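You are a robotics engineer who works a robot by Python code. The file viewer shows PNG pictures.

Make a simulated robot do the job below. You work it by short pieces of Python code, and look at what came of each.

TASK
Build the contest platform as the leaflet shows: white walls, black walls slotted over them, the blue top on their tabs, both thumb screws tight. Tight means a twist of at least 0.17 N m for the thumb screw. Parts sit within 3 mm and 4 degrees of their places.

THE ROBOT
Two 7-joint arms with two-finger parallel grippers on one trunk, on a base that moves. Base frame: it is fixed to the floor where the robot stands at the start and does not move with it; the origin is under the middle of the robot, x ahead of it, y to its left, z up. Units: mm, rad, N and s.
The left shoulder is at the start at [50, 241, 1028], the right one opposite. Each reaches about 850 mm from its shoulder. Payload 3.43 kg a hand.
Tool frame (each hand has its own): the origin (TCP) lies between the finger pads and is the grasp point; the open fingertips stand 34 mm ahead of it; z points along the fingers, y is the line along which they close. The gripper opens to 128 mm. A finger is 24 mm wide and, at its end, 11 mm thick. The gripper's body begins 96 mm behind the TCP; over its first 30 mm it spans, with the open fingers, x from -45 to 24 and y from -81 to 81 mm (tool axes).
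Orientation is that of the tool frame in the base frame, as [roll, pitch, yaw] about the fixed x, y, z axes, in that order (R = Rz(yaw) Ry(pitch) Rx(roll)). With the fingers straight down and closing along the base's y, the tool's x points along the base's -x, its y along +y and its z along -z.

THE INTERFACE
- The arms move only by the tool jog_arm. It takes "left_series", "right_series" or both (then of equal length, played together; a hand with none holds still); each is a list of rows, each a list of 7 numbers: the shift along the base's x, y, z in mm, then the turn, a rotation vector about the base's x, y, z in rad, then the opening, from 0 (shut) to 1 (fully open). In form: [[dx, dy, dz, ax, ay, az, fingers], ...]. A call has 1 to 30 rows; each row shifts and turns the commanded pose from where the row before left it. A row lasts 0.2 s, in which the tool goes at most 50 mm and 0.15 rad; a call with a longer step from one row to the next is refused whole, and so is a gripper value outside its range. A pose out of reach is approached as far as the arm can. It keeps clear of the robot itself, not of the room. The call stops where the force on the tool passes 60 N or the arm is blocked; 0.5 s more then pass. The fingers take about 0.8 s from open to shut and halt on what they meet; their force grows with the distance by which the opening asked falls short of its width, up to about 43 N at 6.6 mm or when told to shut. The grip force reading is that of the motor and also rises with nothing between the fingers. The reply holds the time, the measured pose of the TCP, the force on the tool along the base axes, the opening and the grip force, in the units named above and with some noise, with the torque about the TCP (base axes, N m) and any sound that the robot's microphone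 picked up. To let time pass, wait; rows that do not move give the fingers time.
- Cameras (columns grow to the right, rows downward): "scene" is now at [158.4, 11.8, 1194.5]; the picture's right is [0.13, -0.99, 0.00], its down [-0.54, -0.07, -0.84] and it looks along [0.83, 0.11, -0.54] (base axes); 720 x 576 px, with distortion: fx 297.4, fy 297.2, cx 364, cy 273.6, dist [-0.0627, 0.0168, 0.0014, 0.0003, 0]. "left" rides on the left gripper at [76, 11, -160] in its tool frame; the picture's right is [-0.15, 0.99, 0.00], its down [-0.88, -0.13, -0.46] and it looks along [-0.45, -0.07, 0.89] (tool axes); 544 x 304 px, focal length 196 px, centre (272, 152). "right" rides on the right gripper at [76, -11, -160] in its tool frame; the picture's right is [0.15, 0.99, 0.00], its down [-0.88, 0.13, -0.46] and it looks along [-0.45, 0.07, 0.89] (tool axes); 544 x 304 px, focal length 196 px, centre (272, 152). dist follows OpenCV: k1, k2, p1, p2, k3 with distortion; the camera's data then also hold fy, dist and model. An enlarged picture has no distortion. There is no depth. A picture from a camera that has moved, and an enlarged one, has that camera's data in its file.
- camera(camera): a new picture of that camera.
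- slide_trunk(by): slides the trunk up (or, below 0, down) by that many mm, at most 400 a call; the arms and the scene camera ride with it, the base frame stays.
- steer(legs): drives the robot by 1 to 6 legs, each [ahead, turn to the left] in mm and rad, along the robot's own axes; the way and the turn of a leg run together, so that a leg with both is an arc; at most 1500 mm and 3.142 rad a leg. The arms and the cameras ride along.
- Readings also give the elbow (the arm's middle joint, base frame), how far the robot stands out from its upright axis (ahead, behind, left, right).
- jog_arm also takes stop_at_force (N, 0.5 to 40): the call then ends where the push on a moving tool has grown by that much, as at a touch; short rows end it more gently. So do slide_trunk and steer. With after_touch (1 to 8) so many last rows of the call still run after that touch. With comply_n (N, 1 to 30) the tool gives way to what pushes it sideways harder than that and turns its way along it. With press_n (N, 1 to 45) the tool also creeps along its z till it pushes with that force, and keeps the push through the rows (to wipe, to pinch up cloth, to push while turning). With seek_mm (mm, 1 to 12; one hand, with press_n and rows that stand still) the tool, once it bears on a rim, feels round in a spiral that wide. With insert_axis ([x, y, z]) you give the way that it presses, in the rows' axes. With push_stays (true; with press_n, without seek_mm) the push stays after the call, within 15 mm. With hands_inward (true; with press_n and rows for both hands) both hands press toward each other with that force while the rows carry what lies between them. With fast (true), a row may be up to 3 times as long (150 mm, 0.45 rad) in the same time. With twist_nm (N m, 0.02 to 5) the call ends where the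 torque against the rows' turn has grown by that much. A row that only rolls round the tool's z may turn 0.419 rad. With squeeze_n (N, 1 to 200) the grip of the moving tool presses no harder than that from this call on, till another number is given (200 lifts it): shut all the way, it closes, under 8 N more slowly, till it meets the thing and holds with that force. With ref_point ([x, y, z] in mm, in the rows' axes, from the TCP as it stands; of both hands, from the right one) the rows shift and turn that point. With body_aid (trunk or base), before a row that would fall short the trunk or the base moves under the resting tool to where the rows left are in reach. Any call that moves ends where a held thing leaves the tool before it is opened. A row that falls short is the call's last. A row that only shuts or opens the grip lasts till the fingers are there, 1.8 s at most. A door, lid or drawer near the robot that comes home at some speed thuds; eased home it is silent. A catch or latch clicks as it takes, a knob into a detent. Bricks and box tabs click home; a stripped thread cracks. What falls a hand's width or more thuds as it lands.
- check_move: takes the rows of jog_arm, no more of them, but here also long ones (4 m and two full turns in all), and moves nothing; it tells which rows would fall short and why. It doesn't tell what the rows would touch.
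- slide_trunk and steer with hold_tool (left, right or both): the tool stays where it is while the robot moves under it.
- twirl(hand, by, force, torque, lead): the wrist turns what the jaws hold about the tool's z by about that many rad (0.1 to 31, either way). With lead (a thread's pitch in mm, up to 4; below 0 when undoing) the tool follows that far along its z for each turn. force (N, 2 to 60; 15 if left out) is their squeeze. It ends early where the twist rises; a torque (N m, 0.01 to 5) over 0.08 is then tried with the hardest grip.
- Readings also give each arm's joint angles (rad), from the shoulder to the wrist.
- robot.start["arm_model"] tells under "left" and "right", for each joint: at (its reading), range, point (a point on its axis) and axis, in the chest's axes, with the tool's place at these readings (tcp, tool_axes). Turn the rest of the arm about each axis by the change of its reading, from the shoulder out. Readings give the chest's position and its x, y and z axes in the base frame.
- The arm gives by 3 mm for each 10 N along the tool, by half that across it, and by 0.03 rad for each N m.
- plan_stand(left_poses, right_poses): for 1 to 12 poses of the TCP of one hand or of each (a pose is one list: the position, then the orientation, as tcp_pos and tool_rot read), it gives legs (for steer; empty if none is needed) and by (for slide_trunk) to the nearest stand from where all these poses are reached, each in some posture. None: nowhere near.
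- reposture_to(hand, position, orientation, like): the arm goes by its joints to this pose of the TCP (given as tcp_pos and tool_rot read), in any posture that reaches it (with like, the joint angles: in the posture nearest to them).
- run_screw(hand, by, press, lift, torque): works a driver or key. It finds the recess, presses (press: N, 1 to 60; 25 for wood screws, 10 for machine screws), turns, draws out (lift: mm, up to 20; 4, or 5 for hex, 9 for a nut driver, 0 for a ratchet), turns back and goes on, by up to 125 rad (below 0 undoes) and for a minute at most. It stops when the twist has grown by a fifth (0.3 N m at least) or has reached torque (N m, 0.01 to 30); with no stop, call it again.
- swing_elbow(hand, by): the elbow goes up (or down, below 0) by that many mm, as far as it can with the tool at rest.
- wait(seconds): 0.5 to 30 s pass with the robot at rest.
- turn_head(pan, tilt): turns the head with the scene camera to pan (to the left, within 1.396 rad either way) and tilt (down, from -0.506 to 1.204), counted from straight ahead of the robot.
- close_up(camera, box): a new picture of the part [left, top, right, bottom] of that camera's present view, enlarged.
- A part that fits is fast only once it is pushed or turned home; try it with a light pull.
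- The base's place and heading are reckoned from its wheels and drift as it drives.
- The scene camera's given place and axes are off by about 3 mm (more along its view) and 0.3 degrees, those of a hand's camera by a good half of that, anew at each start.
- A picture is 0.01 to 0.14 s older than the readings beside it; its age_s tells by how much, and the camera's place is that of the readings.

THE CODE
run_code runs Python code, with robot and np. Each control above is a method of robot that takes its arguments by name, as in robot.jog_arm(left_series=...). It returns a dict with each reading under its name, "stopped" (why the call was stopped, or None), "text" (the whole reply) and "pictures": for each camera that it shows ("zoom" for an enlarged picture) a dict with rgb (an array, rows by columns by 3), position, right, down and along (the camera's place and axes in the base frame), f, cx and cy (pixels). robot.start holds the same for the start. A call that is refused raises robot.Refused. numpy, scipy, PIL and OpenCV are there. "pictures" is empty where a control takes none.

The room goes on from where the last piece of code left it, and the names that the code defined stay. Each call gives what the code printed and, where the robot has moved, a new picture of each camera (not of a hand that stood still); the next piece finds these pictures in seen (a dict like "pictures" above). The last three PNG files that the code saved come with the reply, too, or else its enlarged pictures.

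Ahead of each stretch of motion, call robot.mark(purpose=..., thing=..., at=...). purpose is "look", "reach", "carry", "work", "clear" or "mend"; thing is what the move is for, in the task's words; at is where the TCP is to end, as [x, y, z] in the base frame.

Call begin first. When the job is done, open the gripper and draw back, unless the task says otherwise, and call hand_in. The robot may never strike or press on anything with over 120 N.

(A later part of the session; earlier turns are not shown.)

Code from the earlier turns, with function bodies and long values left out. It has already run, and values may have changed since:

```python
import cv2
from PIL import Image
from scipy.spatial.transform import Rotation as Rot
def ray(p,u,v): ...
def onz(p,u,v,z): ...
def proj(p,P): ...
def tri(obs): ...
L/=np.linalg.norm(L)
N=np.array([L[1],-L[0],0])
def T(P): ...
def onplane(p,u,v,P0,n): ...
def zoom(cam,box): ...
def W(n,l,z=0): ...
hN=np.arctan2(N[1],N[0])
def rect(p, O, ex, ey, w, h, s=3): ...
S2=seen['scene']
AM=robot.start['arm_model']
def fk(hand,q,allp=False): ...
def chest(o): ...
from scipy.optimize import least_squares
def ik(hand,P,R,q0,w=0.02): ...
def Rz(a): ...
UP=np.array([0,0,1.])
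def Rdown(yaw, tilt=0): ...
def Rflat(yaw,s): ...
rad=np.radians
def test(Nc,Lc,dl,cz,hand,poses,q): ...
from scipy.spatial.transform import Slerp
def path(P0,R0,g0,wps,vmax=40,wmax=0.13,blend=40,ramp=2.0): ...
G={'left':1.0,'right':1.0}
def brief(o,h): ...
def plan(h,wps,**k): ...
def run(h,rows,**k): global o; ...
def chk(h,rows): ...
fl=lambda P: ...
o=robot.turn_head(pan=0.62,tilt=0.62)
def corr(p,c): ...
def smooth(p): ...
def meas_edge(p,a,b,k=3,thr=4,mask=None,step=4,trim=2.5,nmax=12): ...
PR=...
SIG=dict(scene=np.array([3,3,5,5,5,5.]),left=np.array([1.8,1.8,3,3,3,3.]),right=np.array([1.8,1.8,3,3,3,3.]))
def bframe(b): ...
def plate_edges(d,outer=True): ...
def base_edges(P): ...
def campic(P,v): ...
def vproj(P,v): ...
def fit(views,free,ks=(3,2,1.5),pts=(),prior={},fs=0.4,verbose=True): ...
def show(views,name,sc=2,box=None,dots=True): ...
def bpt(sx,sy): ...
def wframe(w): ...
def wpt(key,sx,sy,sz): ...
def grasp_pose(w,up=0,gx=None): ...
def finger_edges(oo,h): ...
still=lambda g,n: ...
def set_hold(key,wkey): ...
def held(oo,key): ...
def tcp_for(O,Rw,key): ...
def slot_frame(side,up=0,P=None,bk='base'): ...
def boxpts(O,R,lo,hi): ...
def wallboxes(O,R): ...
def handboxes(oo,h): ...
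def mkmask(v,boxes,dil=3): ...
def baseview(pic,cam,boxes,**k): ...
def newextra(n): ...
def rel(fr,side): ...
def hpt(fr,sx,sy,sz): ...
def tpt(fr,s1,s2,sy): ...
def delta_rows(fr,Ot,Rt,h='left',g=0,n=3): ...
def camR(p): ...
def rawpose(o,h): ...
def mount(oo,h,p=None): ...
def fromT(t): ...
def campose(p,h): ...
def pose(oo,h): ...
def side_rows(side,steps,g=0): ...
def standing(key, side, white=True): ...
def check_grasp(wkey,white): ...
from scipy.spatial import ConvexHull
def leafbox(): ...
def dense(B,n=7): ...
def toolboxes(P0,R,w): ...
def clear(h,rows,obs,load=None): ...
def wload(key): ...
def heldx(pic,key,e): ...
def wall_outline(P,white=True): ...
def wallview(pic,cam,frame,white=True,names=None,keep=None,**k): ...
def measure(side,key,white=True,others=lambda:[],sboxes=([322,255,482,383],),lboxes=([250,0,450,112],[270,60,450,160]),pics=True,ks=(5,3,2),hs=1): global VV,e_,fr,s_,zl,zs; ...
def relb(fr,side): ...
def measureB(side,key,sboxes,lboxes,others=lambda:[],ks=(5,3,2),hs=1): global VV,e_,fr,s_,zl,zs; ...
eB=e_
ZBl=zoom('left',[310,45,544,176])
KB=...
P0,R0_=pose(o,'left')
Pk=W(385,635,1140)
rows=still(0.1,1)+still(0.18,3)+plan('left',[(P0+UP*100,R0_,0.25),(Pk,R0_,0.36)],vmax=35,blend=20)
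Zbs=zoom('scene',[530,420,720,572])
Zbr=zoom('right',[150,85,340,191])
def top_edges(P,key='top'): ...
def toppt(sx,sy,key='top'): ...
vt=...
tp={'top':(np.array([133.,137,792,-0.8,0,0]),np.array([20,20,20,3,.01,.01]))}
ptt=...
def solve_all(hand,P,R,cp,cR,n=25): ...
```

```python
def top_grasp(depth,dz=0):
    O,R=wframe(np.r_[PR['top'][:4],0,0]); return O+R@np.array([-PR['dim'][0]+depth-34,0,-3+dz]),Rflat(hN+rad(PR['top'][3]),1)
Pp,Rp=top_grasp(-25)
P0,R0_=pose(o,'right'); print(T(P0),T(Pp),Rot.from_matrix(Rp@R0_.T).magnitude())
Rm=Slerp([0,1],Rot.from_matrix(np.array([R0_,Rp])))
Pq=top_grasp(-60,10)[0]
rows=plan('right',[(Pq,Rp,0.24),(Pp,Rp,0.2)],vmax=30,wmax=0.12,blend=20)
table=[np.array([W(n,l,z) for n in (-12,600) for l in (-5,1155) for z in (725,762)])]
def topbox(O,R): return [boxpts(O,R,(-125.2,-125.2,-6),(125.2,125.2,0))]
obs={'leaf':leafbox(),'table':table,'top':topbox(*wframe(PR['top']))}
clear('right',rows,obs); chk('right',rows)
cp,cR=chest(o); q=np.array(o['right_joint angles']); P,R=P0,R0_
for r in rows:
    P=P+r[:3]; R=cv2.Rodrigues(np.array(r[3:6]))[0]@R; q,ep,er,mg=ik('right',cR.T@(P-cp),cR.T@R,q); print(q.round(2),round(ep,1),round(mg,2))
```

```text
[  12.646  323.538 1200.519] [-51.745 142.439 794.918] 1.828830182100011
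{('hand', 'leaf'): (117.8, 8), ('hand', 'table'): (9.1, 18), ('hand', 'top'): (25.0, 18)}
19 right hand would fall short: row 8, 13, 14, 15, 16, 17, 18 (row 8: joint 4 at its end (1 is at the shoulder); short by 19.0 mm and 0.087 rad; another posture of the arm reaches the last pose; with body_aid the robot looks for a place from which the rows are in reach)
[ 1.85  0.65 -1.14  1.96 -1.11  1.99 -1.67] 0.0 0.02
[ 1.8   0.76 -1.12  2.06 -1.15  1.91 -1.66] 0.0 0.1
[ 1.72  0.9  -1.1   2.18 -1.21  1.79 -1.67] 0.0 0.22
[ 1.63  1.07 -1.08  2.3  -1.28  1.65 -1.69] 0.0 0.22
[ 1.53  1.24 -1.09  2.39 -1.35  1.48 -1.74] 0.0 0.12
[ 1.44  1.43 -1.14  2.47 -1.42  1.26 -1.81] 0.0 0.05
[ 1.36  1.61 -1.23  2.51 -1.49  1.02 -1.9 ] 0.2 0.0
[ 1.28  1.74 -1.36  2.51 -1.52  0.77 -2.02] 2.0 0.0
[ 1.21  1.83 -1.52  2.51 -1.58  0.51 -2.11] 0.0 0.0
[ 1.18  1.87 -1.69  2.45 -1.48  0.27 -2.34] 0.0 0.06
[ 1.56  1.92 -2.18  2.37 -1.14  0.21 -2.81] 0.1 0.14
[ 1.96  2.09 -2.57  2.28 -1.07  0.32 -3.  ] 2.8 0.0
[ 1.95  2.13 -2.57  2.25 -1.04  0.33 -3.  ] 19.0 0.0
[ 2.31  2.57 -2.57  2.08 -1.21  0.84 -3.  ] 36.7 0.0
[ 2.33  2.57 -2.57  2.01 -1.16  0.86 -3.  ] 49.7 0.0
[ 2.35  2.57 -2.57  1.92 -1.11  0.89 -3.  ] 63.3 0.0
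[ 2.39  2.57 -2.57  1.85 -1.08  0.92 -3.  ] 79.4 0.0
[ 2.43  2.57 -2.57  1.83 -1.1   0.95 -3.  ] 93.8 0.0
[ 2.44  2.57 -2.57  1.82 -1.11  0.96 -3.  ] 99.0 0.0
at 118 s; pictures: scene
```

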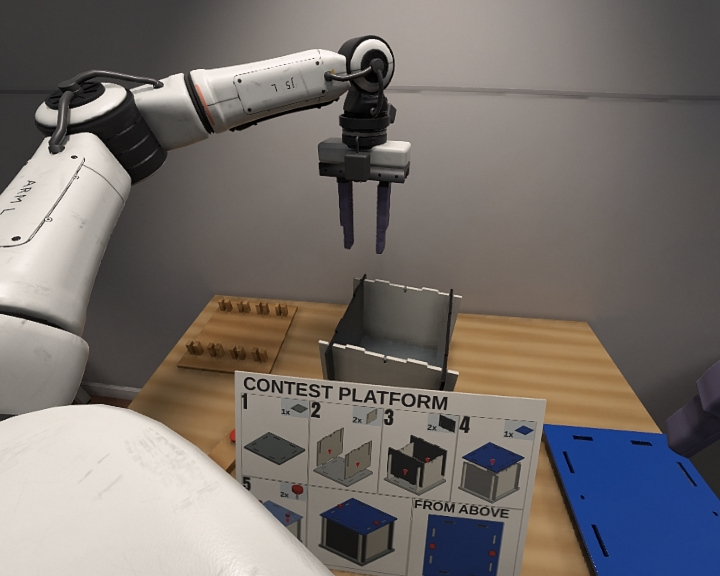

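```python
Pq=top_grasp(-55,12)[0]
qA=np.array([0.35,1.13,-1.68,1.39,-2,-1.24,-1.68])
for k in range(3): qA,ep,er,mg=ik('right',cR.T@(Pq-cp),cR.T@Rp,qA)
print(qA,ep,mg); q0=np.array(o['right_joint angles'])
eq={k:ConvexHull(np.vstack(v)).equations for k,v in obs.items()}
for s in np.linspace(0,1,13):
    P,R,pp,_=fk('right',q0+(qA-q0)*s,True); P=cp+cR@P;R=cR@R
    X=np.vstack([dense(b,4) for b in toolboxes(P,R,128)])
    print(round(s,2),T(P).round(0),'wrist',T(cp+cR@pp[5]).round(0),'elbow',T(cp+cR@pp[3]).round(0),{k:round(float((X@e[:,:3].T+e[:,3]).max(1).min())) for k,e in eq.items()},'off line',round(float(np.linalg.norm(np.cross(P-P0,(Pq-P0)/np.linalg.norm(Pq-P0))))))
```

```text
[ 0.321  1.22  -1.688  1.504 -1.985 -1.265 -1.728] 4.1971207700308734e-07 0.741828825233195
0.0 [  12.  323. 1200.] wrist [  12.  323. 1436.] elbow [-159.  117. 1298.] {'leaf': 152, 'table': 404, 'top': 368} off line 1
0.08 [  64.  341. 1159.] wrist [  43.  286. 1388.] elbow [-164.  106. 1264.] {'leaf': 87, 'table': 345, 'top': 309} off line 65
0.17 [ 116.  345. 1121.] wrist [  64.  251. 1331.] elbow [-174.   98. 1230.] {'leaf': 69, 'table': 295, 'top': 259} off line 126
0.25 [ 163.  334. 1082.] wrist [  75.  219. 1268.] elbow [-189.   92. 1198.] {'leaf': 38, 'table': 247, 'top': 211} off line 179
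0.33 [ 199.  310. 1038.] wrist [  74.  192. 1200.] elbow [-207.   90. 1170.] {'leaf': 50, 'table': 198, 'top': 162} off line 222
0.42 [220. 276. 991.] wrist [  62.  170. 1131.] elbow [-227.   89. 1145.] {'leaf': 75, 'table': 148, 'top': 112} off line 251
0.5 [222. 237. 942.] wrist [  37.  153. 1062.] elbow [-251.   91. 1124.] {'leaf': 79, 'table': 98, 'top': 62} off line 264
0.58 [205. 200. 896.] wrist [ -0. 142. 997.] elbow [-276.   94. 1107.] {'leaf': 93, 'table': 51, 'top': 15} off line 258
0.67 [171. 169. 856.] wrist [-48. 135. 939.] elbow [-302.   99. 1095.] {'leaf': 106, 'table': 11, 'top': -3} off line 235
0.75 [121. 147. 825.] wrist [-106.  133.  888.] elbow [-328.  104. 1088.] {'leaf': 116, 'table': -18, 'top': 1} off line 195
0.83 [ 61. 135. 806.] wrist [-171.  135.  848.] elbow [-354.  110. 1086.] {'leaf': 119, 'table': -18, 'top': 36} off line 140
0.92 [ -8. 135. 800.] wrist [-243.  140.  821.] elbow [-378.  115. 1088.] {'leaf': 156, 'table': -8, 'top': 53} off line 74
1.0 [-82. 143. 807.] wrist [-318.  146.  807.] elbow [-401.  120. 1095.] {'leaf': 195, 'table': 36, 'top': 55} off line 0
at 118 s; pictures: none, as the robot has not moved
```

```python
def top_grasp(depth,dz=0):
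    O,R=wframe(np.r_[PR['top'][:4],0,0]); return O+R@np.array([-PR['dim'][0]+depth-34,0,-3+dz]),Rflat(hN+rad(PR['top'][3]),-1)
Pp,Rp=top_grasp(-25); Pq=top_grasp(-60,12)[0]
Rm=Slerp([0,1],Rot.from_matrix(np.array([R0_,Rp]))); print(Rot.from_matrix(Rp@R0_.T).magnitude())
def simq(h,rows,q=None,every=1):
    cp,cR=chest(o); q=np.array(o[h+'_joint angles']); P,R=pose(o,h)
    for i,r in enumerate(rows):
        P=P+r[:3]; R=cv2.Rodrigues(np.array(r[3:6],float))[0]@R; q,ep,er,mg=ik(h,cR.T@(P-cp),cR.T@R,q); pp=fk(h,q,True)[2]
        if i%every==0 or i==len(rows)-1: print(i,q.round(2),round(ep,1),round(mg,2),'wrist',T(cp+cR@pp[5]).round(0),'elbow',T(cp+cR@pp[3]).round(0))
rows=plan('right',[(W(-40,150,960),Rm(0.55).as_matrix(),0.55),(Pq,Rp,0.24),(Pp,Rp,0.2)],vmax=30,wmax=0.12,blend=[100,20])
clear('right',rows,obs); chk('right',rows); simq('right',rows)
```

```text
2.4088491203212885
{('hand', 'leaf'): (120.6, 7), ('hand', 'table'): (9.1, 23), ('hand', 'top'): (25.0, 23)}
24 right hand would fall short: row 7, 8, 9, 10, 11, 12, 13, 14, 15, 16, 17, 18, 19, 20, 21, 22 (row 7: joint 4 at its end (1 is at the shoulder); short by 9.0 mm and 0.035 rad; another posture of the arm reaches the last pose; with body_aid the robot looks for a place from which the rows are in reach)
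0 [ 1.87  0.64 -1.16  1.95 -1.11  2.01 -1.7 ] 0.0 0.0 wrist [   9.  324. 1431.] elbow [-162.  115. 1298.]
1 [ 1.85  0.67 -1.17  2.03 -1.18  2.   -1.75] 0.0 0.01 wrist [  -3.  326. 1414.] elbow [-171.  109. 1291.]
2 [ 1.81  0.73 -1.18  2.14 -1.27  1.98 -1.83] 0.0 0.02 wrist [ -20.  327. 1391.] elbow [-184.  101. 1280.]
3 [ 1.78  0.79 -1.2   2.25 -1.38  1.96 -1.91] 0.0 0.05 wrist [ -38.  327. 1365.] elbow [-200.   93. 1268.]
4 [ 1.73  0.86 -1.22  2.35 -1.5   1.93 -1.99] 0.0 0.08 wrist [ -56.  326. 1338.] elbow [-218.   86. 1256.]
5 [ 1.69  0.94 -1.26  2.46 -1.65  1.89 -2.08] 0.0 0.06 wrist [ -76.  323. 1309.] elbow [-240.   80. 1243.]
6 [ 1.64  1.01 -1.31  2.51 -1.79  1.84 -2.18] 4.6 0.0 wrist [ -86.  315. 1282.] elbow [-261.   77. 1231.]
7 [ 1.58  1.07 -1.36  2.51 -1.93  1.78 -2.32] 15.1 0.0 wrist [ -85.  301. 1259.] elbow [-280.   75. 1219.]
8 [ 1.5   1.16 -1.41  2.51 -2.08  1.68 -2.46] 25.0 0.0 wrist [ -89.  283. 1233.] elbow [-305.   75. 1207.]
9 [ 1.39  1.27 -1.44  2.51 -2.25  1.52 -2.6 ] 34.4 0.0 wrist [-102.  261. 1201.] elbow [-341.   79. 1197.]
10 [ 1.26  1.44 -1.51  2.51 -2.49  1.21 -2.72] 43.0 0.0 wrist [-132.  234. 1159.] elbow [-395.   93. 1197.]
11 [ 2.07  1.72 -2.57  2.51 -2.86  0.85 -2.81] 36.9 0.0 wrist [-187.  215. 1107.] elbow [-465.  130. 1182.]
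12 [ 2.05  1.86 -2.57  2.51 -2.86  0.75 -3.  ] 23.1 0.0 wrist [-206.  210. 1097.] elbow [-494.  156. 1163.]
13 [ 1.88  1.83 -2.41  2.51 -2.86  0.72 -3.  ] 21.4 0.0 wrist [-210.  208. 1098.] elbow [-493.  152. 1180.]
14 [ 1.61  1.8  -2.19  2.48 -2.86  0.62 -3.  ] 29.2 0.0 wrist [-214.  197. 1094.] elbow [-490.  148. 1200.]
15 [ 1.33  1.77 -1.95  2.42 -2.86  0.49 -3.  ] 37.3 0.0 wrist [-216.  180. 1085.] elbow [-483.  141. 1217.]
16 [ 1.04  1.75 -1.69  2.36 -2.86  0.39 -3.  ] 45.3 0.0 wrist [-216.  164. 1077.] elbow [-473.  134. 1230.]
17 [ 0.72  1.73 -1.4   2.29 -2.86  0.29 -3.  ] 53.1 0.0 wrist [-214.  149. 1069.] elbow [-461.  127. 1240.]
18 [ 0.36  1.73 -1.08  2.23 -2.86  0.2  -3.  ] 60.7 0.0 wrist [-212.  135. 1060.] elbow [-447.  119. 1246.]
19 [-0.02  1.73 -0.74  2.16 -2.86  0.12 -3.  ] 67.9 0.0 wrist [-208.  121. 1050.] elbow [-432.  111. 1250.]
20 [-0.36  1.75 -0.43  2.09 -2.86  0.05 -3.  ] 74.9 0.0 wrist [-202.  107. 1039.] elbow [-415.  103. 1252.]
21 [-0.72  1.78 -0.1   2.03 -2.86  0.02 -3.  ] 78.4 0.0 wrist [-188.  100. 1029.] elbow [-394.   94. 1249.]
22 [-1.    1.81  0.19  2.   -2.86  0.06 -3.  ] 75.6 0.0 wrist [-168.  103. 1022.] elbow [-375.   87. 1240.]
23 [-1.08  1.83  0.28  1.99 -2.86  0.07 -3.  ] 74.6 0.0 wrist [-161.  104. 1019.] elbow [-368.   85. 1236.]
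at 118 s; pictures: scene
```

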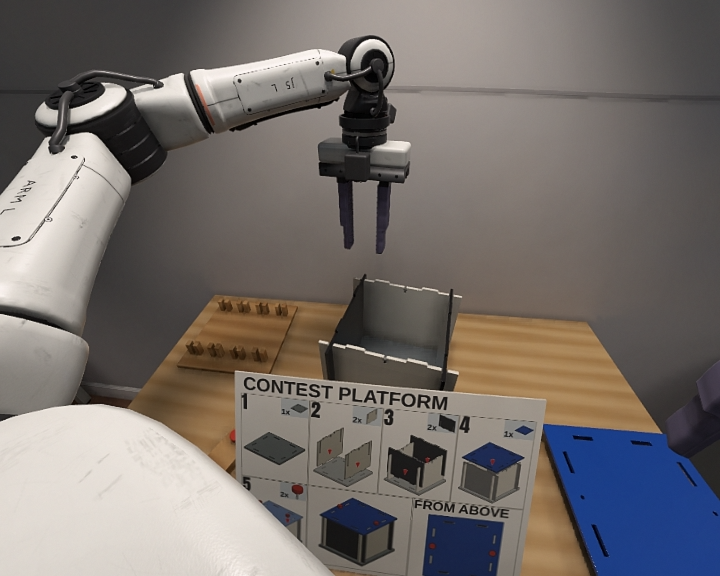

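```python
def jplan(h,q0,q1,obs,cl=60,q6min=0.4,n=16,w=60):
    cp,cR=chest(o); eq=[ConvexHull(np.vstack(v)).equations for v in obs.values()]; rg=np.array(AM[h]['range'])
    Xl=np.vstack([dense(b,2) for b in toolboxes(np.zeros(3),np.eye(3),w)])
    def curve(x,ss): 
        a,b=x[:7],x[7:]; s=ss[:,None]; return (1-s)**3*q0+3*s*(1-s)**2*a+3*s*s*(1-s)*b+s**3*q1
    ss=np.linspace(0,1,n)
    def f(x):
        Q=curve(x,ss); F=[fk(h,q) for q in Q]; r=[]
        for i in range(n-1): r+=[(F[i+1][0]-F[i][0])/250,cv2.Rodrigues(F[i+1][1]@F[i][1].T)[0].ravel(),0.3*(Q[i+1]-Q[i])]
        for (P,R),q in zip(F,Q):
            X=(Xl@R.T+P)@cR.T+cp
            r.append([max(0,cl-(X@e[:,:3].T+e[:,3]).max(1).min())/60 for e in eq]); r.append([max(0,q6min-q[5])*5])
            r.append(np.maximum(0,0.15-np.minimum(q-rg[:,0],rg[:,1]-q)))
        return np.concatenate(r)
    s=least_squares(f,np.r_[q0+(q1-q0)/3,q0+2*(q1-q0)/3],max_nfev=40)
    Q=curve(s.x,np.linspace(0,1,25)); return [(cp+cR@fk(h,q)[0],Rot.from_matrix(cR@fk(h,q)[1]).as_matrix()) for q in Q],Q
qB=np.array([0.32,1.22,-1.69,1.5,1.157,1.265,-1.728])
for k in range(3): qB,ep,er,mg=ik('right',cR.T@(Pq-cp),cR.T@Rp,qB)
wpj,Q=jplan('right',q0,qB,obs)
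wps=[(P,R,1-0.76*(i+1)/24) for i,(P,R) in enumerate(wpj[1:])]+[(Pp,Rp,0.2)]
rows=plan('right',wps,vmax=36,wmax=0.145,blend=15)
clear('right',rows,obs); chk('right',rows); simq('right',rows,every=2); print(len(rows)); print([T(w[0]).round(0) for w in wpj[::3]])
```

```text
{('hand', 'leaf'): (121.3, 9), ('hand', 'table'): (9.1, 29), ('hand', 'top'): (25.0, 29)}
30 every row is in reach
0 [ 1.86  0.63 -1.16  1.92 -1.08  2.01 -1.67] 0.0 0.0 wrist [  16.  317. 1433.] elbow [-160.  116. 1296.]
2 [ 1.77  0.7  -1.18  1.85 -1.    1.96 -1.62] 0.0 0.05 wrist [  38.  267. 1406.] elbow [-174.  103. 1271.]
4 [ 1.66  0.8  -1.19  1.79 -0.91  1.89 -1.58] 0.0 0.12 wrist [  48.  206. 1367.] elbow [-200.   90. 1242.]
6 [ 1.55  0.92 -1.2   1.75 -0.81  1.81 -1.56] 0.0 0.2 wrist [  42.  147. 1318.] elbow [-232.   80. 1216.]
8 [ 1.43  1.04 -1.23  1.71 -0.7   1.73 -1.54] 0.0 0.28 wrist [  23.   95. 1263.] elbow [-270.   76. 1196.]
10 [ 1.3   1.15 -1.26  1.68 -0.57  1.65 -1.54] 0.0 0.35 wrist [  -9.   52. 1204.] elbow [-308.   77. 1182.]
12 [ 1.18  1.26 -1.3   1.66 -0.42  1.59 -1.55] 0.0 0.42 wrist [ -51.   22. 1144.] elbow [-344.   82. 1176.]
14 [ 1.05  1.35 -1.36  1.65 -0.25  1.53 -1.57] 0.0 0.47 wrist [ -99.    5. 1087.] elbow [-374.   89. 1175.]
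16 [ 0.94  1.42 -1.43  1.63 -0.06  1.49 -1.58] 0.0 0.51 wrist [-148.    1. 1037.] elbow [-396.   95. 1178.]
18 [ 0.83  1.46 -1.51  1.62  0.14  1.46 -1.6 ] 0.0 0.55 wrist [-193.    7.  991.] elbow [-408.  100. 1178.]
20 [ 0.72  1.46 -1.58  1.6   0.36  1.43 -1.62] 0.0 0.58 wrist [-232.   23.  947.] elbow [-413.  103. 1173.]
22 [ 0.62  1.42 -1.64  1.58  0.59  1.39 -1.65] 0.0 0.61 wrist [-264.   48.  905.] elbow [-411.  104. 1161.]
24 [ 0.51  1.36 -1.69  1.55  0.82  1.36 -1.68] 0.0 0.65 wrist [-291.   82.  863.] elbow [-407.  107. 1139.]
26 [ 0.39  1.27 -1.72  1.52  1.06  1.31 -1.72] 0.0 0.7 wrist [-314.  125.  824.] elbow [-402.  114. 1111.]
28 [ 0.37  1.17 -1.71  1.46  1.18  1.24 -1.73] 0.0 0.77 wrist [-296.  146.  798.] elbow [-388.  121. 1083.]
29 [ 0.38  1.15 -1.7   1.45  1.18  1.22 -1.73] 0.0 0.79 wrist [-288.  146.  795.] elbow [-384.  122. 1079.]
30
[array([  12.,  323., 1200.]), array([   9.,  309., 1162.]), array([   0.,  286., 1128.]), array([ -17.,  261., 1094.]), array([ -41.,  239., 1065.]), array([ -60.,  216., 1040.]), array([ -66.,  189., 1007.]), array([-66., 155., 940.]), array([-87., 143., 807.])]
at 118 s; pictures: scene
```

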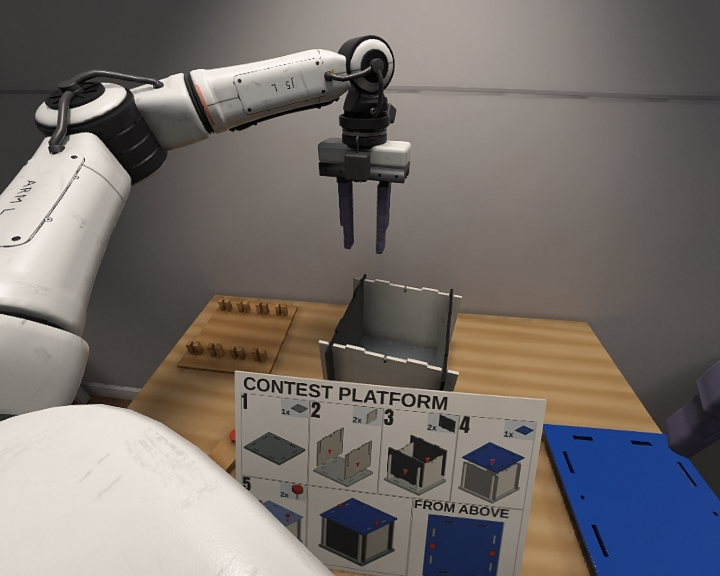

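```python
robot.mark(purpose='reach',thing='blue top',at=fl(top_grasp(18.5)[0]))
run('right',rows); print(T(Pp),T(pose(o,'right')[0]))
Zp1=zoom('right',[190,0,370,101]); Zp2=zoom('right',[210,75,340,148]); Zp3=zoom('scene',[530,420,720,572])
```

```text
right T [-50.6 143.1 796.2] rot [-1.567, 0.003, -2.458] F [0.1, 0.5, 0.3] M [0.0, 0.02, 0.0] w 26.8 ff 0.1 q [0.536, 1.133, -1.925, 1.452, 1.269, 1.29, -1.752] stopped None
   | right joints allow a turn about the tool's z of: [4.712, -1.222]
[-51.745 142.439 794.918] [-50.582 143.144 796.22 ]
at 124 s; pictures: scene, right, 248_zoom.png, 249_zoom.png, 250_zoom.png
```

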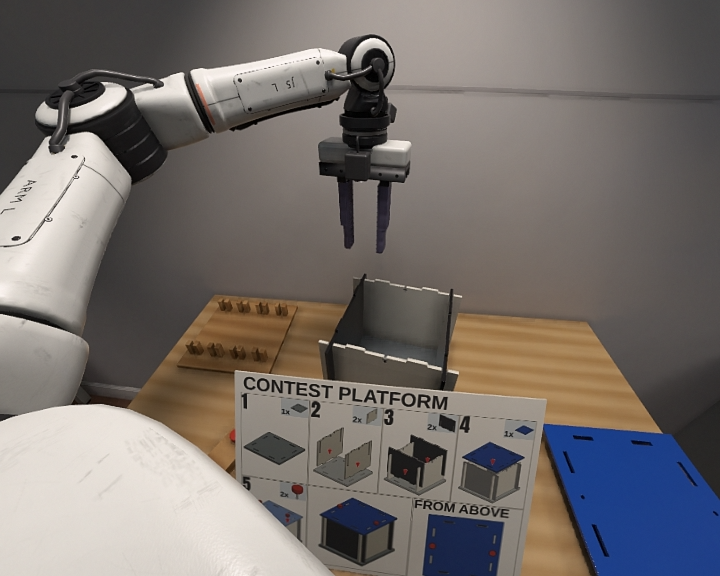

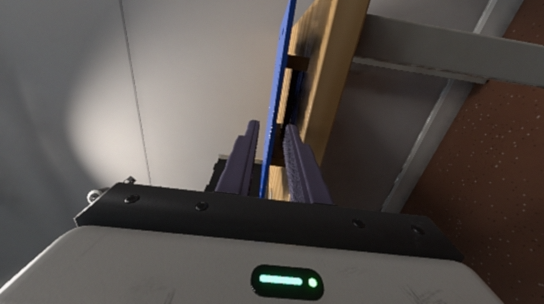

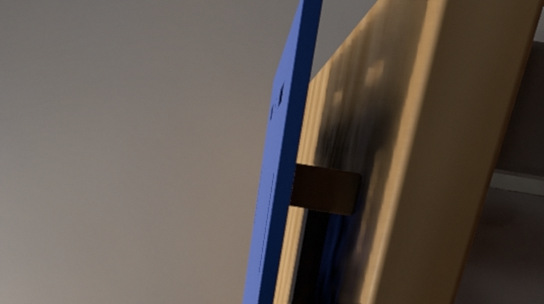

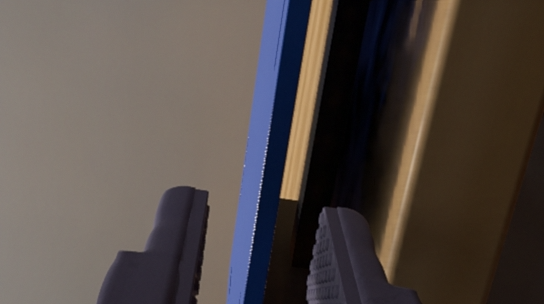

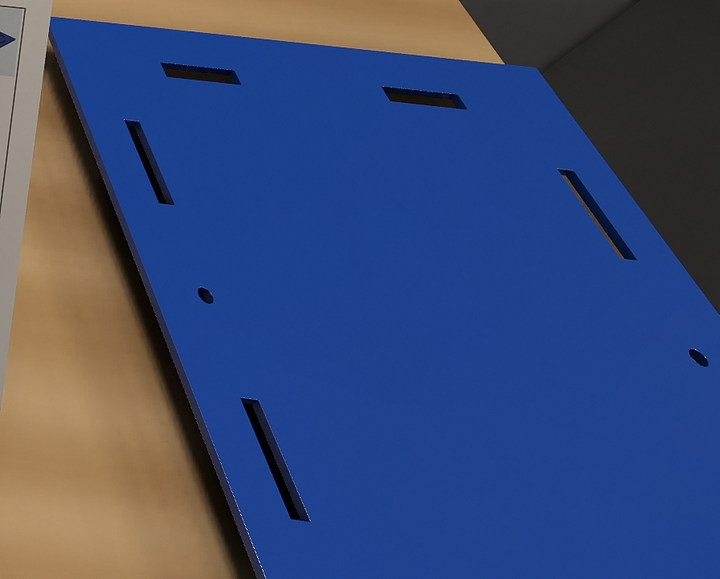

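```python
robot.mark(purpose='look',thing='blue top',at=fl(pose(o,'right')[0]))
o=robot.turn_head(pan=-0.15,tilt=0.62)
sc=robot.camera(camera='scene')['pictures']['scene']
uv=proj(corr(sc,PR['scene']),top_edges(PR).reshape(-1,3)); print(uv.min(0),uv.max(0)); ut=proj(sc,top_grasp(34)[0]); print(ut)
Zq1=zoom('scene',[uv[:,0].min()-5,uv[:,1].min()-5,uv[:,0].max()+40,uv[:,1].max()+10]); Zq2=zoom('scene',[ut[0]-60,ut[1]-48,ut[0]+60,ut[1]+48])
newextra('s23'); SIG['s23']=np.array([1,1,1,3,3,3.])
vq=[dict(pic=z,cam='scene',extra='s23',edges=top_edges) for z in (Zq1,Zq2)]
fit(vq,['s23'],ks=(5,3,2))
def top_front(P,key='top'):
    O,R=wframe(P[key]); S=P['dim'][0]
    return np.array([[[-S,-S,0],[-S,S,0]],[[-S,-S,-6],[-S,S,-6]],[[-S,-S,0],[S,-S,0]],[[S,-S,0],[S,S,0]]])@R.T+O
show([vq[1],dict(pic=Zq2,cam='scene',extra='s23',edges=finger_edges(o,'right'))],'a.png',sc=1.5,dots=False)
show([dict(pic=Zp2,cam='right',edges=top_front),dict(pic=Zp2,cam='right',edges=finger_edges(o,'right'))],'b.png')
```

```text
[360.914 319.54 ] [516.631 455.053]
[485.366 416.855]
n,rms,med: [(208, 0.32, 0.08), (140, 0.28, 0.13)]
s23 [ 1.01 -1.34 -1.19 -0.78 -2.13 -0.51] +- [0.23 0.44 0.14 0.58 0.32 0.25]
at 126 s; pictures: scene, a.png, b.png
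```

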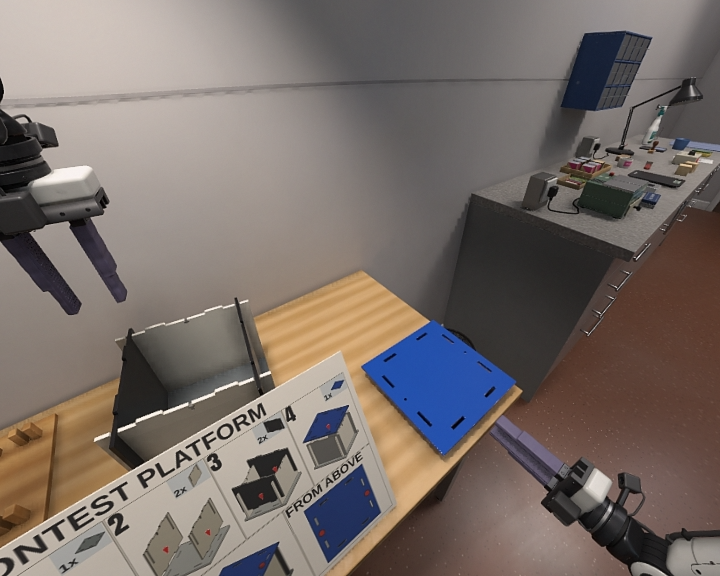

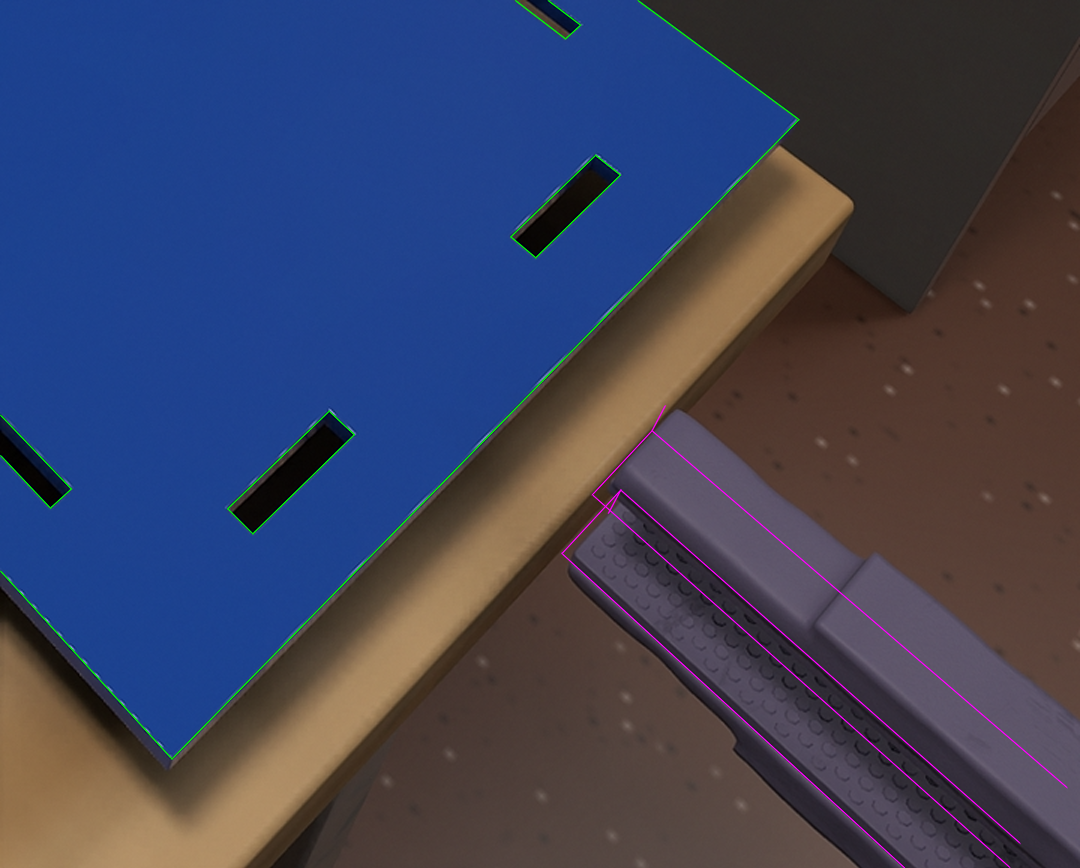

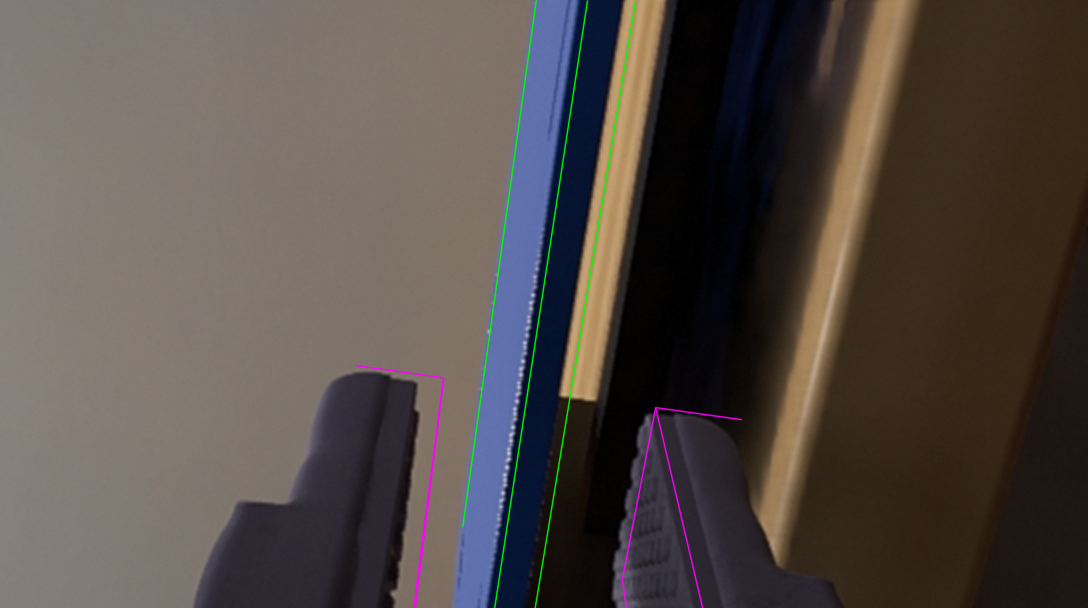

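```python
Pg,Rg=top_grasp(18.7,-0.5)
robot.mark(purpose='reach',thing='blue top',at=fl(Pg))
run('right',plan('right',[(Pg,Rg,0.14)],vmax=12)); print(T(Pg),T(pose(o,'right')[0]))
def look_grip():
    global Zq2,Zp2
    Zq2=zoom('scene',[ut[0]-60,ut[1]-48,ut[0]+60,ut[1]+48]); Zp2=zoom('right',[210,75,340,148])
    v=mkmask(dict(pic=Zq2,cam='scene',extra='s23',edges=top_edges),handboxes(o,'right'))
    show([v,dict(pic=Zq2,cam='scene',extra='s23',edges=finger_edges(o,'right'))],'a.png',sc=3,box=[130,80,530,400],dots=False)
    show([dict(pic=Zp2,cam='right',edges=top_front),dict(pic=Zp2,cam='right',edges=finger_edges(o,'right'))],'b.png')
look_grip()
```

```text
right T [ -7.3 139.4 793.4] rot [-1.571, -0.005, -2.458] F [-0.9, -0.6, 0.1] M [-0.01, -0.01, 0.0] w 20.2 ff 0.0 q [0.578, 1.077, -1.88, 1.428, 1.293, 1.196, -1.756] stopped None
   | right joints allow a turn about the tool's z of: [4.712, -1.222]
[ -8.05  141.793 794.418] [ -7.293 139.438 793.364]
at 127 s; pictures: scene, right, a.png, b.png
```

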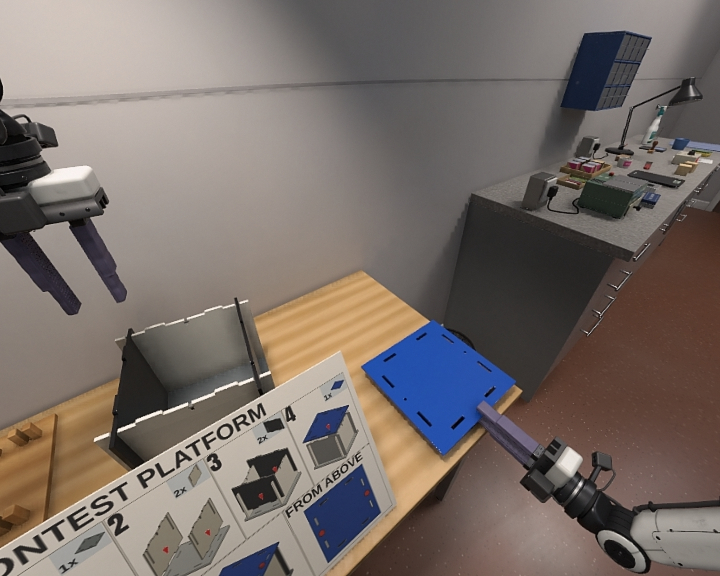

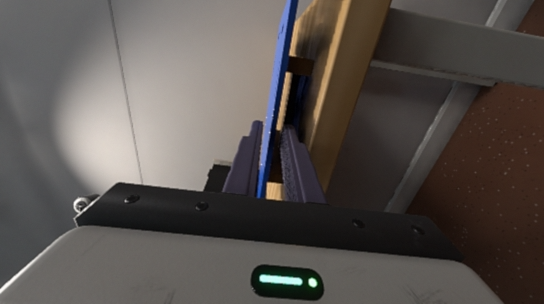

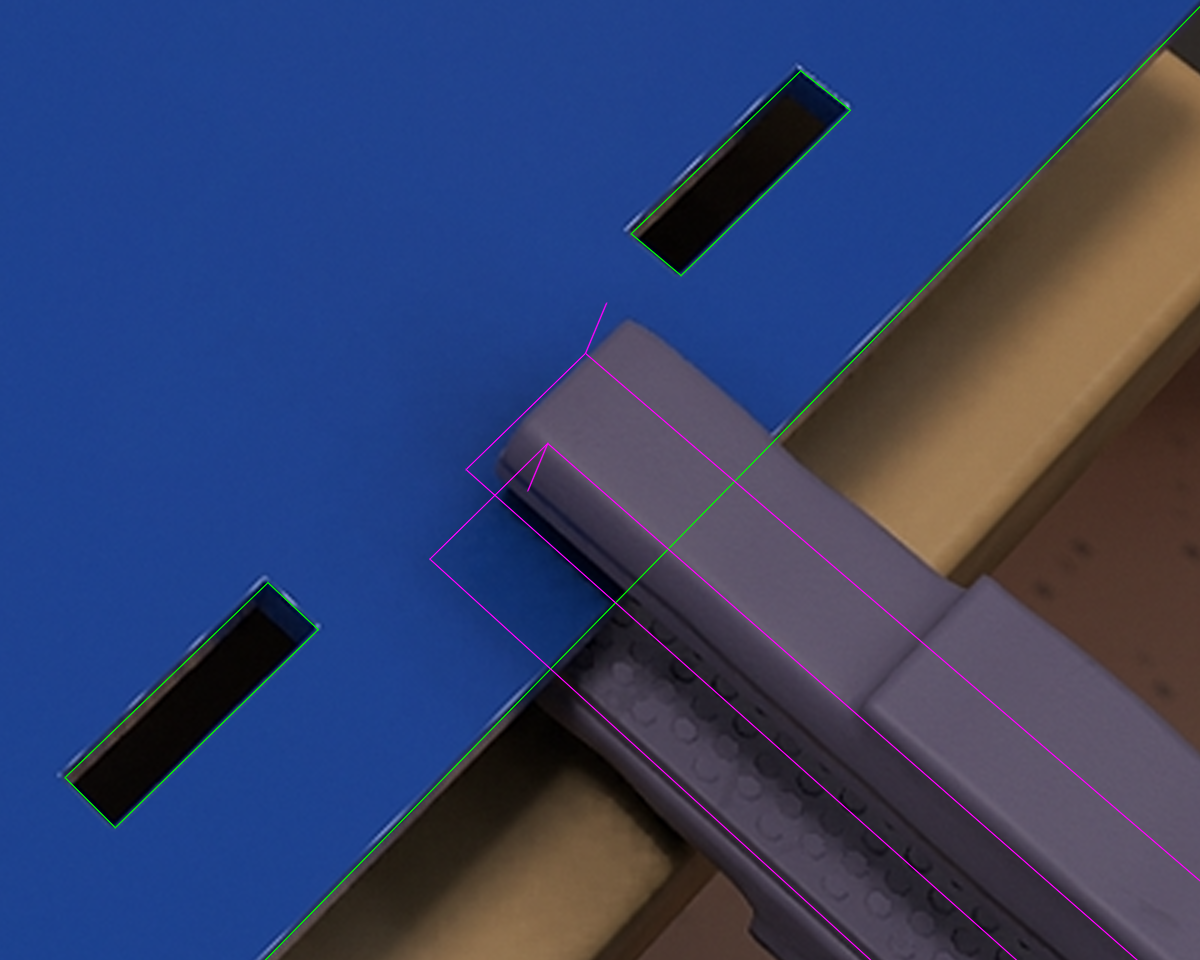

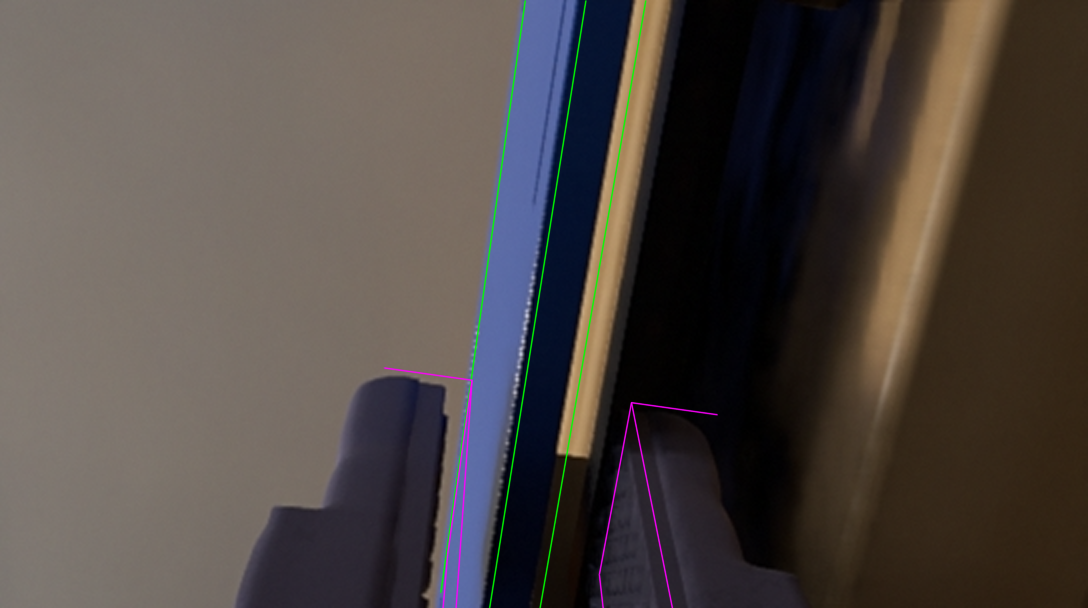

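```python
d=N*0.5+L*2.2+UP*0.5
run('right',[fl(np.r_[d/2,0,0,0,0.14]),fl(np.r_[d/2,0,0,0,0.1])]+still(0.1,1)+still(0,3)); print(T(pose(o,'right')[0]))
look_grip()
v=mkmask(dict(pic=Zq2,cam='scene',extra='s23',edges=top_edges),handboxes(o,'right'),dil=10)
PR['top0']=PR['top'].copy()
fit([v],['top'],ks=(4,2),prior={'top':(PR['top0'],np.array([3,3,.3,1,.05,.05]))})
```

```text
right T [ -7.  143.9 794.6] rot [-1.571, -0.003, -2.458] F [0.7, 0.7, 0.6] M [-0.02, -0.1, -0.02] w 5.5 ff 43.2 q [0.574, 1.077, -1.878, 1.436, 1.297, 1.194, -1.763] stopped None
   | left_mean force: [0.06, 0.11, 0.03]
   | right_mean force: [-0.21, -0.05, -0.01]
   | right joints allow a turn about the tool's z of: [4.712, -1.222]
[ -7.021 143.868 794.583]
n,rms,med: [(139, 0.26, 0.2)]
top [132.8  140.   798.05  -0.85   0.    -0.01] +- [0.05 0.16 0.24 0.02 0.04 0.05]
at 129 s; pictures: scene, right, a.png, b.png
```

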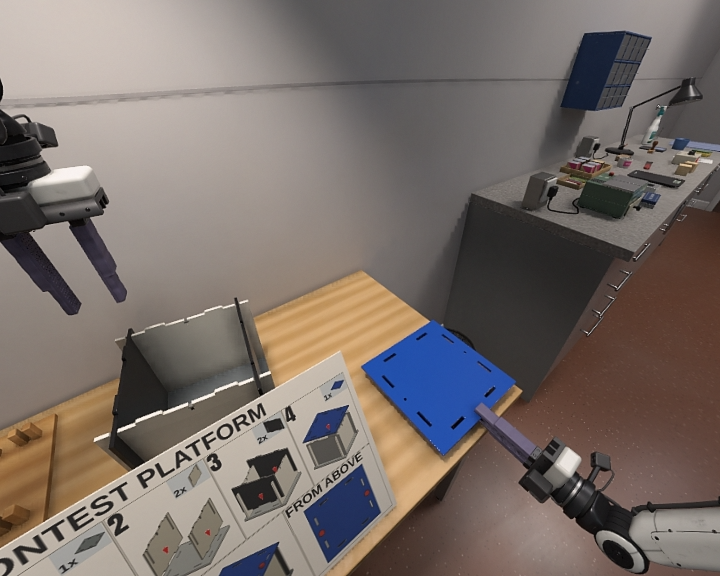

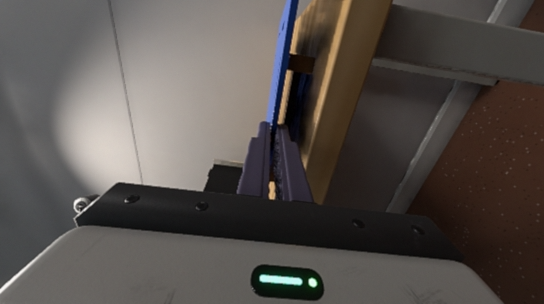

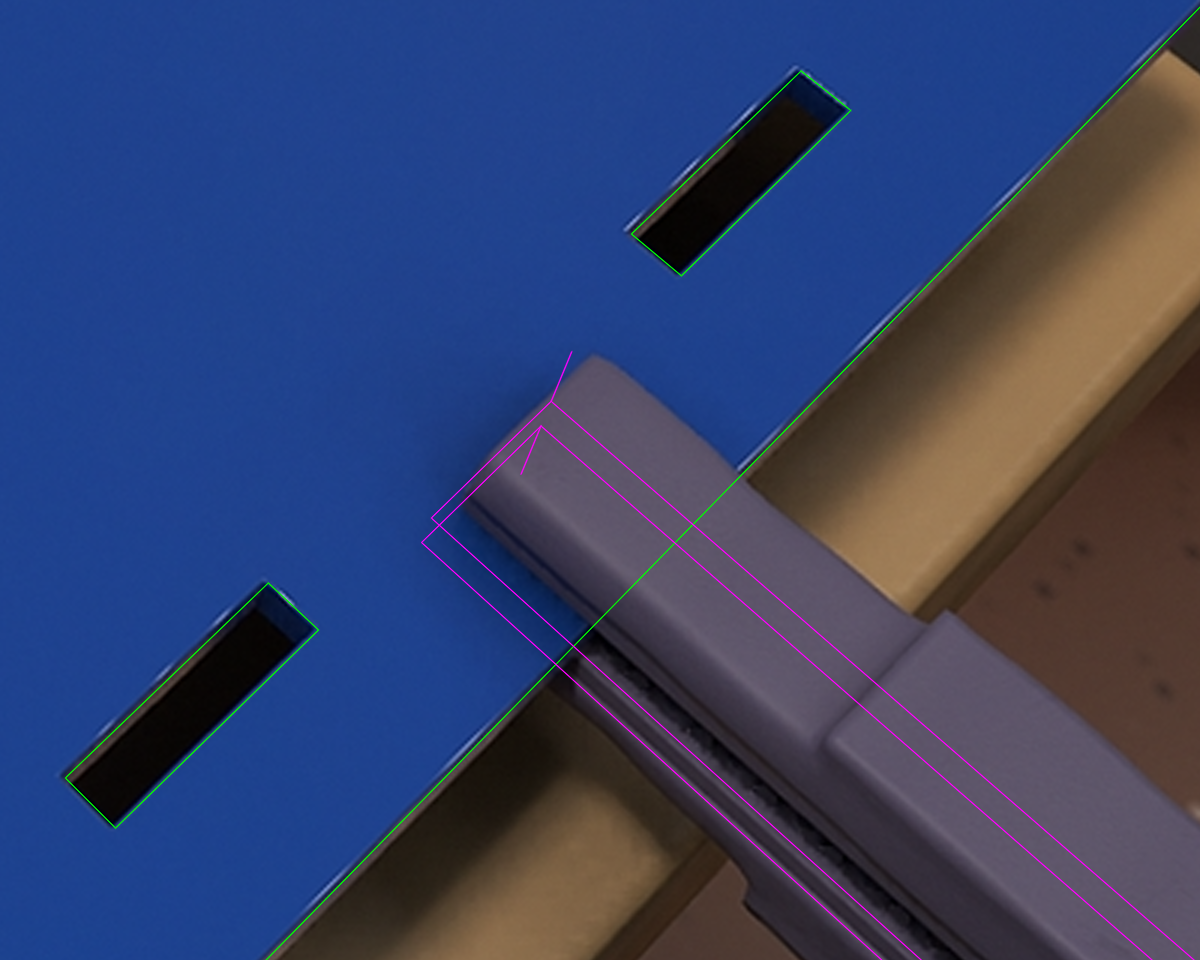

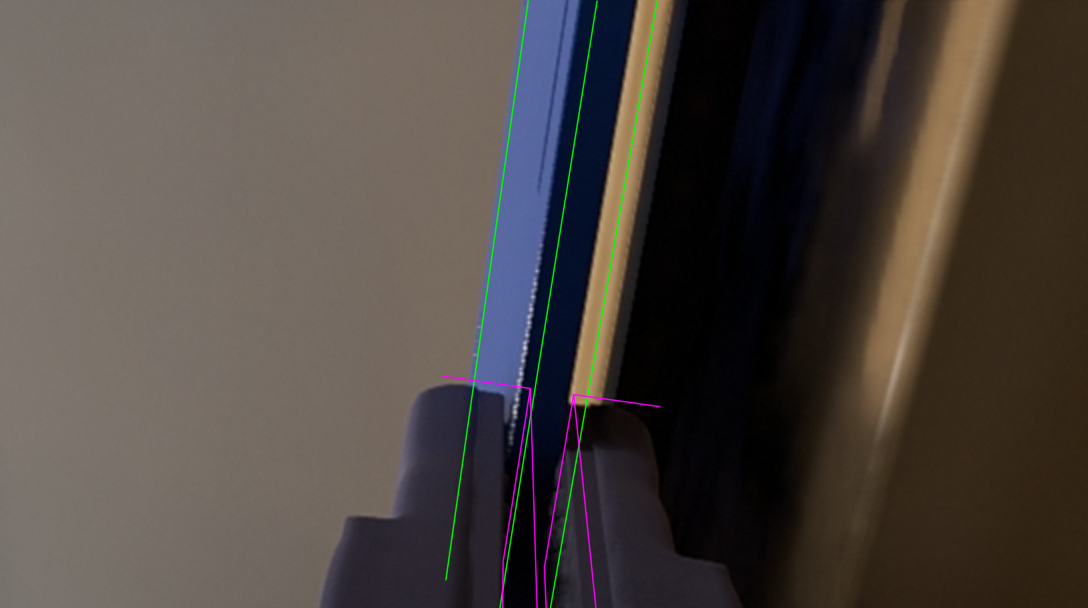

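```python
P0,R0_=pose(o,'right'); O,R=wframe(PR['top']); HT=(R0_.T@(O-P0),R0_.T@R); print(HT[0])
ax=np.cross(R0_[:,2],UP); ax/=np.linalg.norm(ax)
Ob,Rb=bframe(PR['base'])
robot.mark(purpose='carry',thing='blue top',at=fl(Ob+Rb@np.array([0,-141,188])))
w=np.array([1,2,3,4,4,3,2,1.]); w/=w.sum()
run('right',[fl(np.r_[UP*28*x,ax*0.04*x,0]) for x in w]+still(0,3))
def top_from_hand():
    P0,R0=pose(o,'right'); O=P0+R0@HT[0]; R=R0@HT[1]; t=T(O); yw=np.arctan2(R[1,0],R[0,0])
    rv=cv2.Rodrigues(Rz(yw).T@R)[0].ravel(); PR['top']=np.r_[t,np.degrees([yw-hN,rv[0],rv[1]])]
def top_to_hand():
    global HT
    P0,R0=pose(o,'right'); O,R=wframe(PR['top']); HT=(R0.T@(O-P0),R0.T@R); print('in hand',HT[0],'droop deg',np.degrees(np.arcsin(HT[1][1,0])).round(2),'yaw',np.degrees(np.arcsin(HT[1][0,0])).round(2),'roll',np.degrees(np.arcsin(HT[1][1,1])).round(2))
top_from_hand(); print(PR['top'])
z=zoom('scene',[350,295,560,463]); Zp2=zoom('right',[170,30,400,158])
vo=mkmask(dict(pic=z,cam='scene',extra='s23',edges=lambda P:top_edges(P)[::9]),handboxes(o,'right'),dil=10)
v=mkmask(dict(pic=z,cam='scene',extra='s23',edges=top_edges),handboxes(o,'right'),dil=10)
pri={'top':(PR['top'].copy(),np.array([3,3,5,1,2,3.]))}
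fit([vo],['top'],ks=(8,),prior=pri,verbose=False); fit([v],['top'],ks=(3,2),prior=pri); top_to_hand()
show([v],'a.png',sc=1.5,dots=False); Image.fromarray(Zp2['rgb']).save('b.png')
```

```text
[  1.62   -4.025 139.854]
right T [ -8.6 142.4 821.4] rot [-1.532, -0.003, -2.457] F [0.0, 0.3, -3.0] M [0.47, 0.37, -0.02] w 5.5 ff 42.8 q [0.613, 1.129, -1.897, 1.517, 1.293, 1.215, -1.78] stopped None
   | left_mean force: [0.08, -0.1, 0.04]
   | right_mean force: [-0.2, 0.17, -4.07]
   | right joints allow a turn about the tool's z of: [4.712, -1.222]
[130.986 138.449 831.012  -0.884  -0.05   -2.51 ]
n,rms,med: [(239, 0.43, 0.11)]
top [131.54 140.07 829.69  -0.82  -0.13  -1.77] +- [0.06 0.13 0.19 0.02 0.03 0.04]
in hand [ -0.016  -2.69  140.326] droop deg 0.5 yaw -0.14 roll -0.03
at 132 s; pictures: scene, right, a.png, b.png
```

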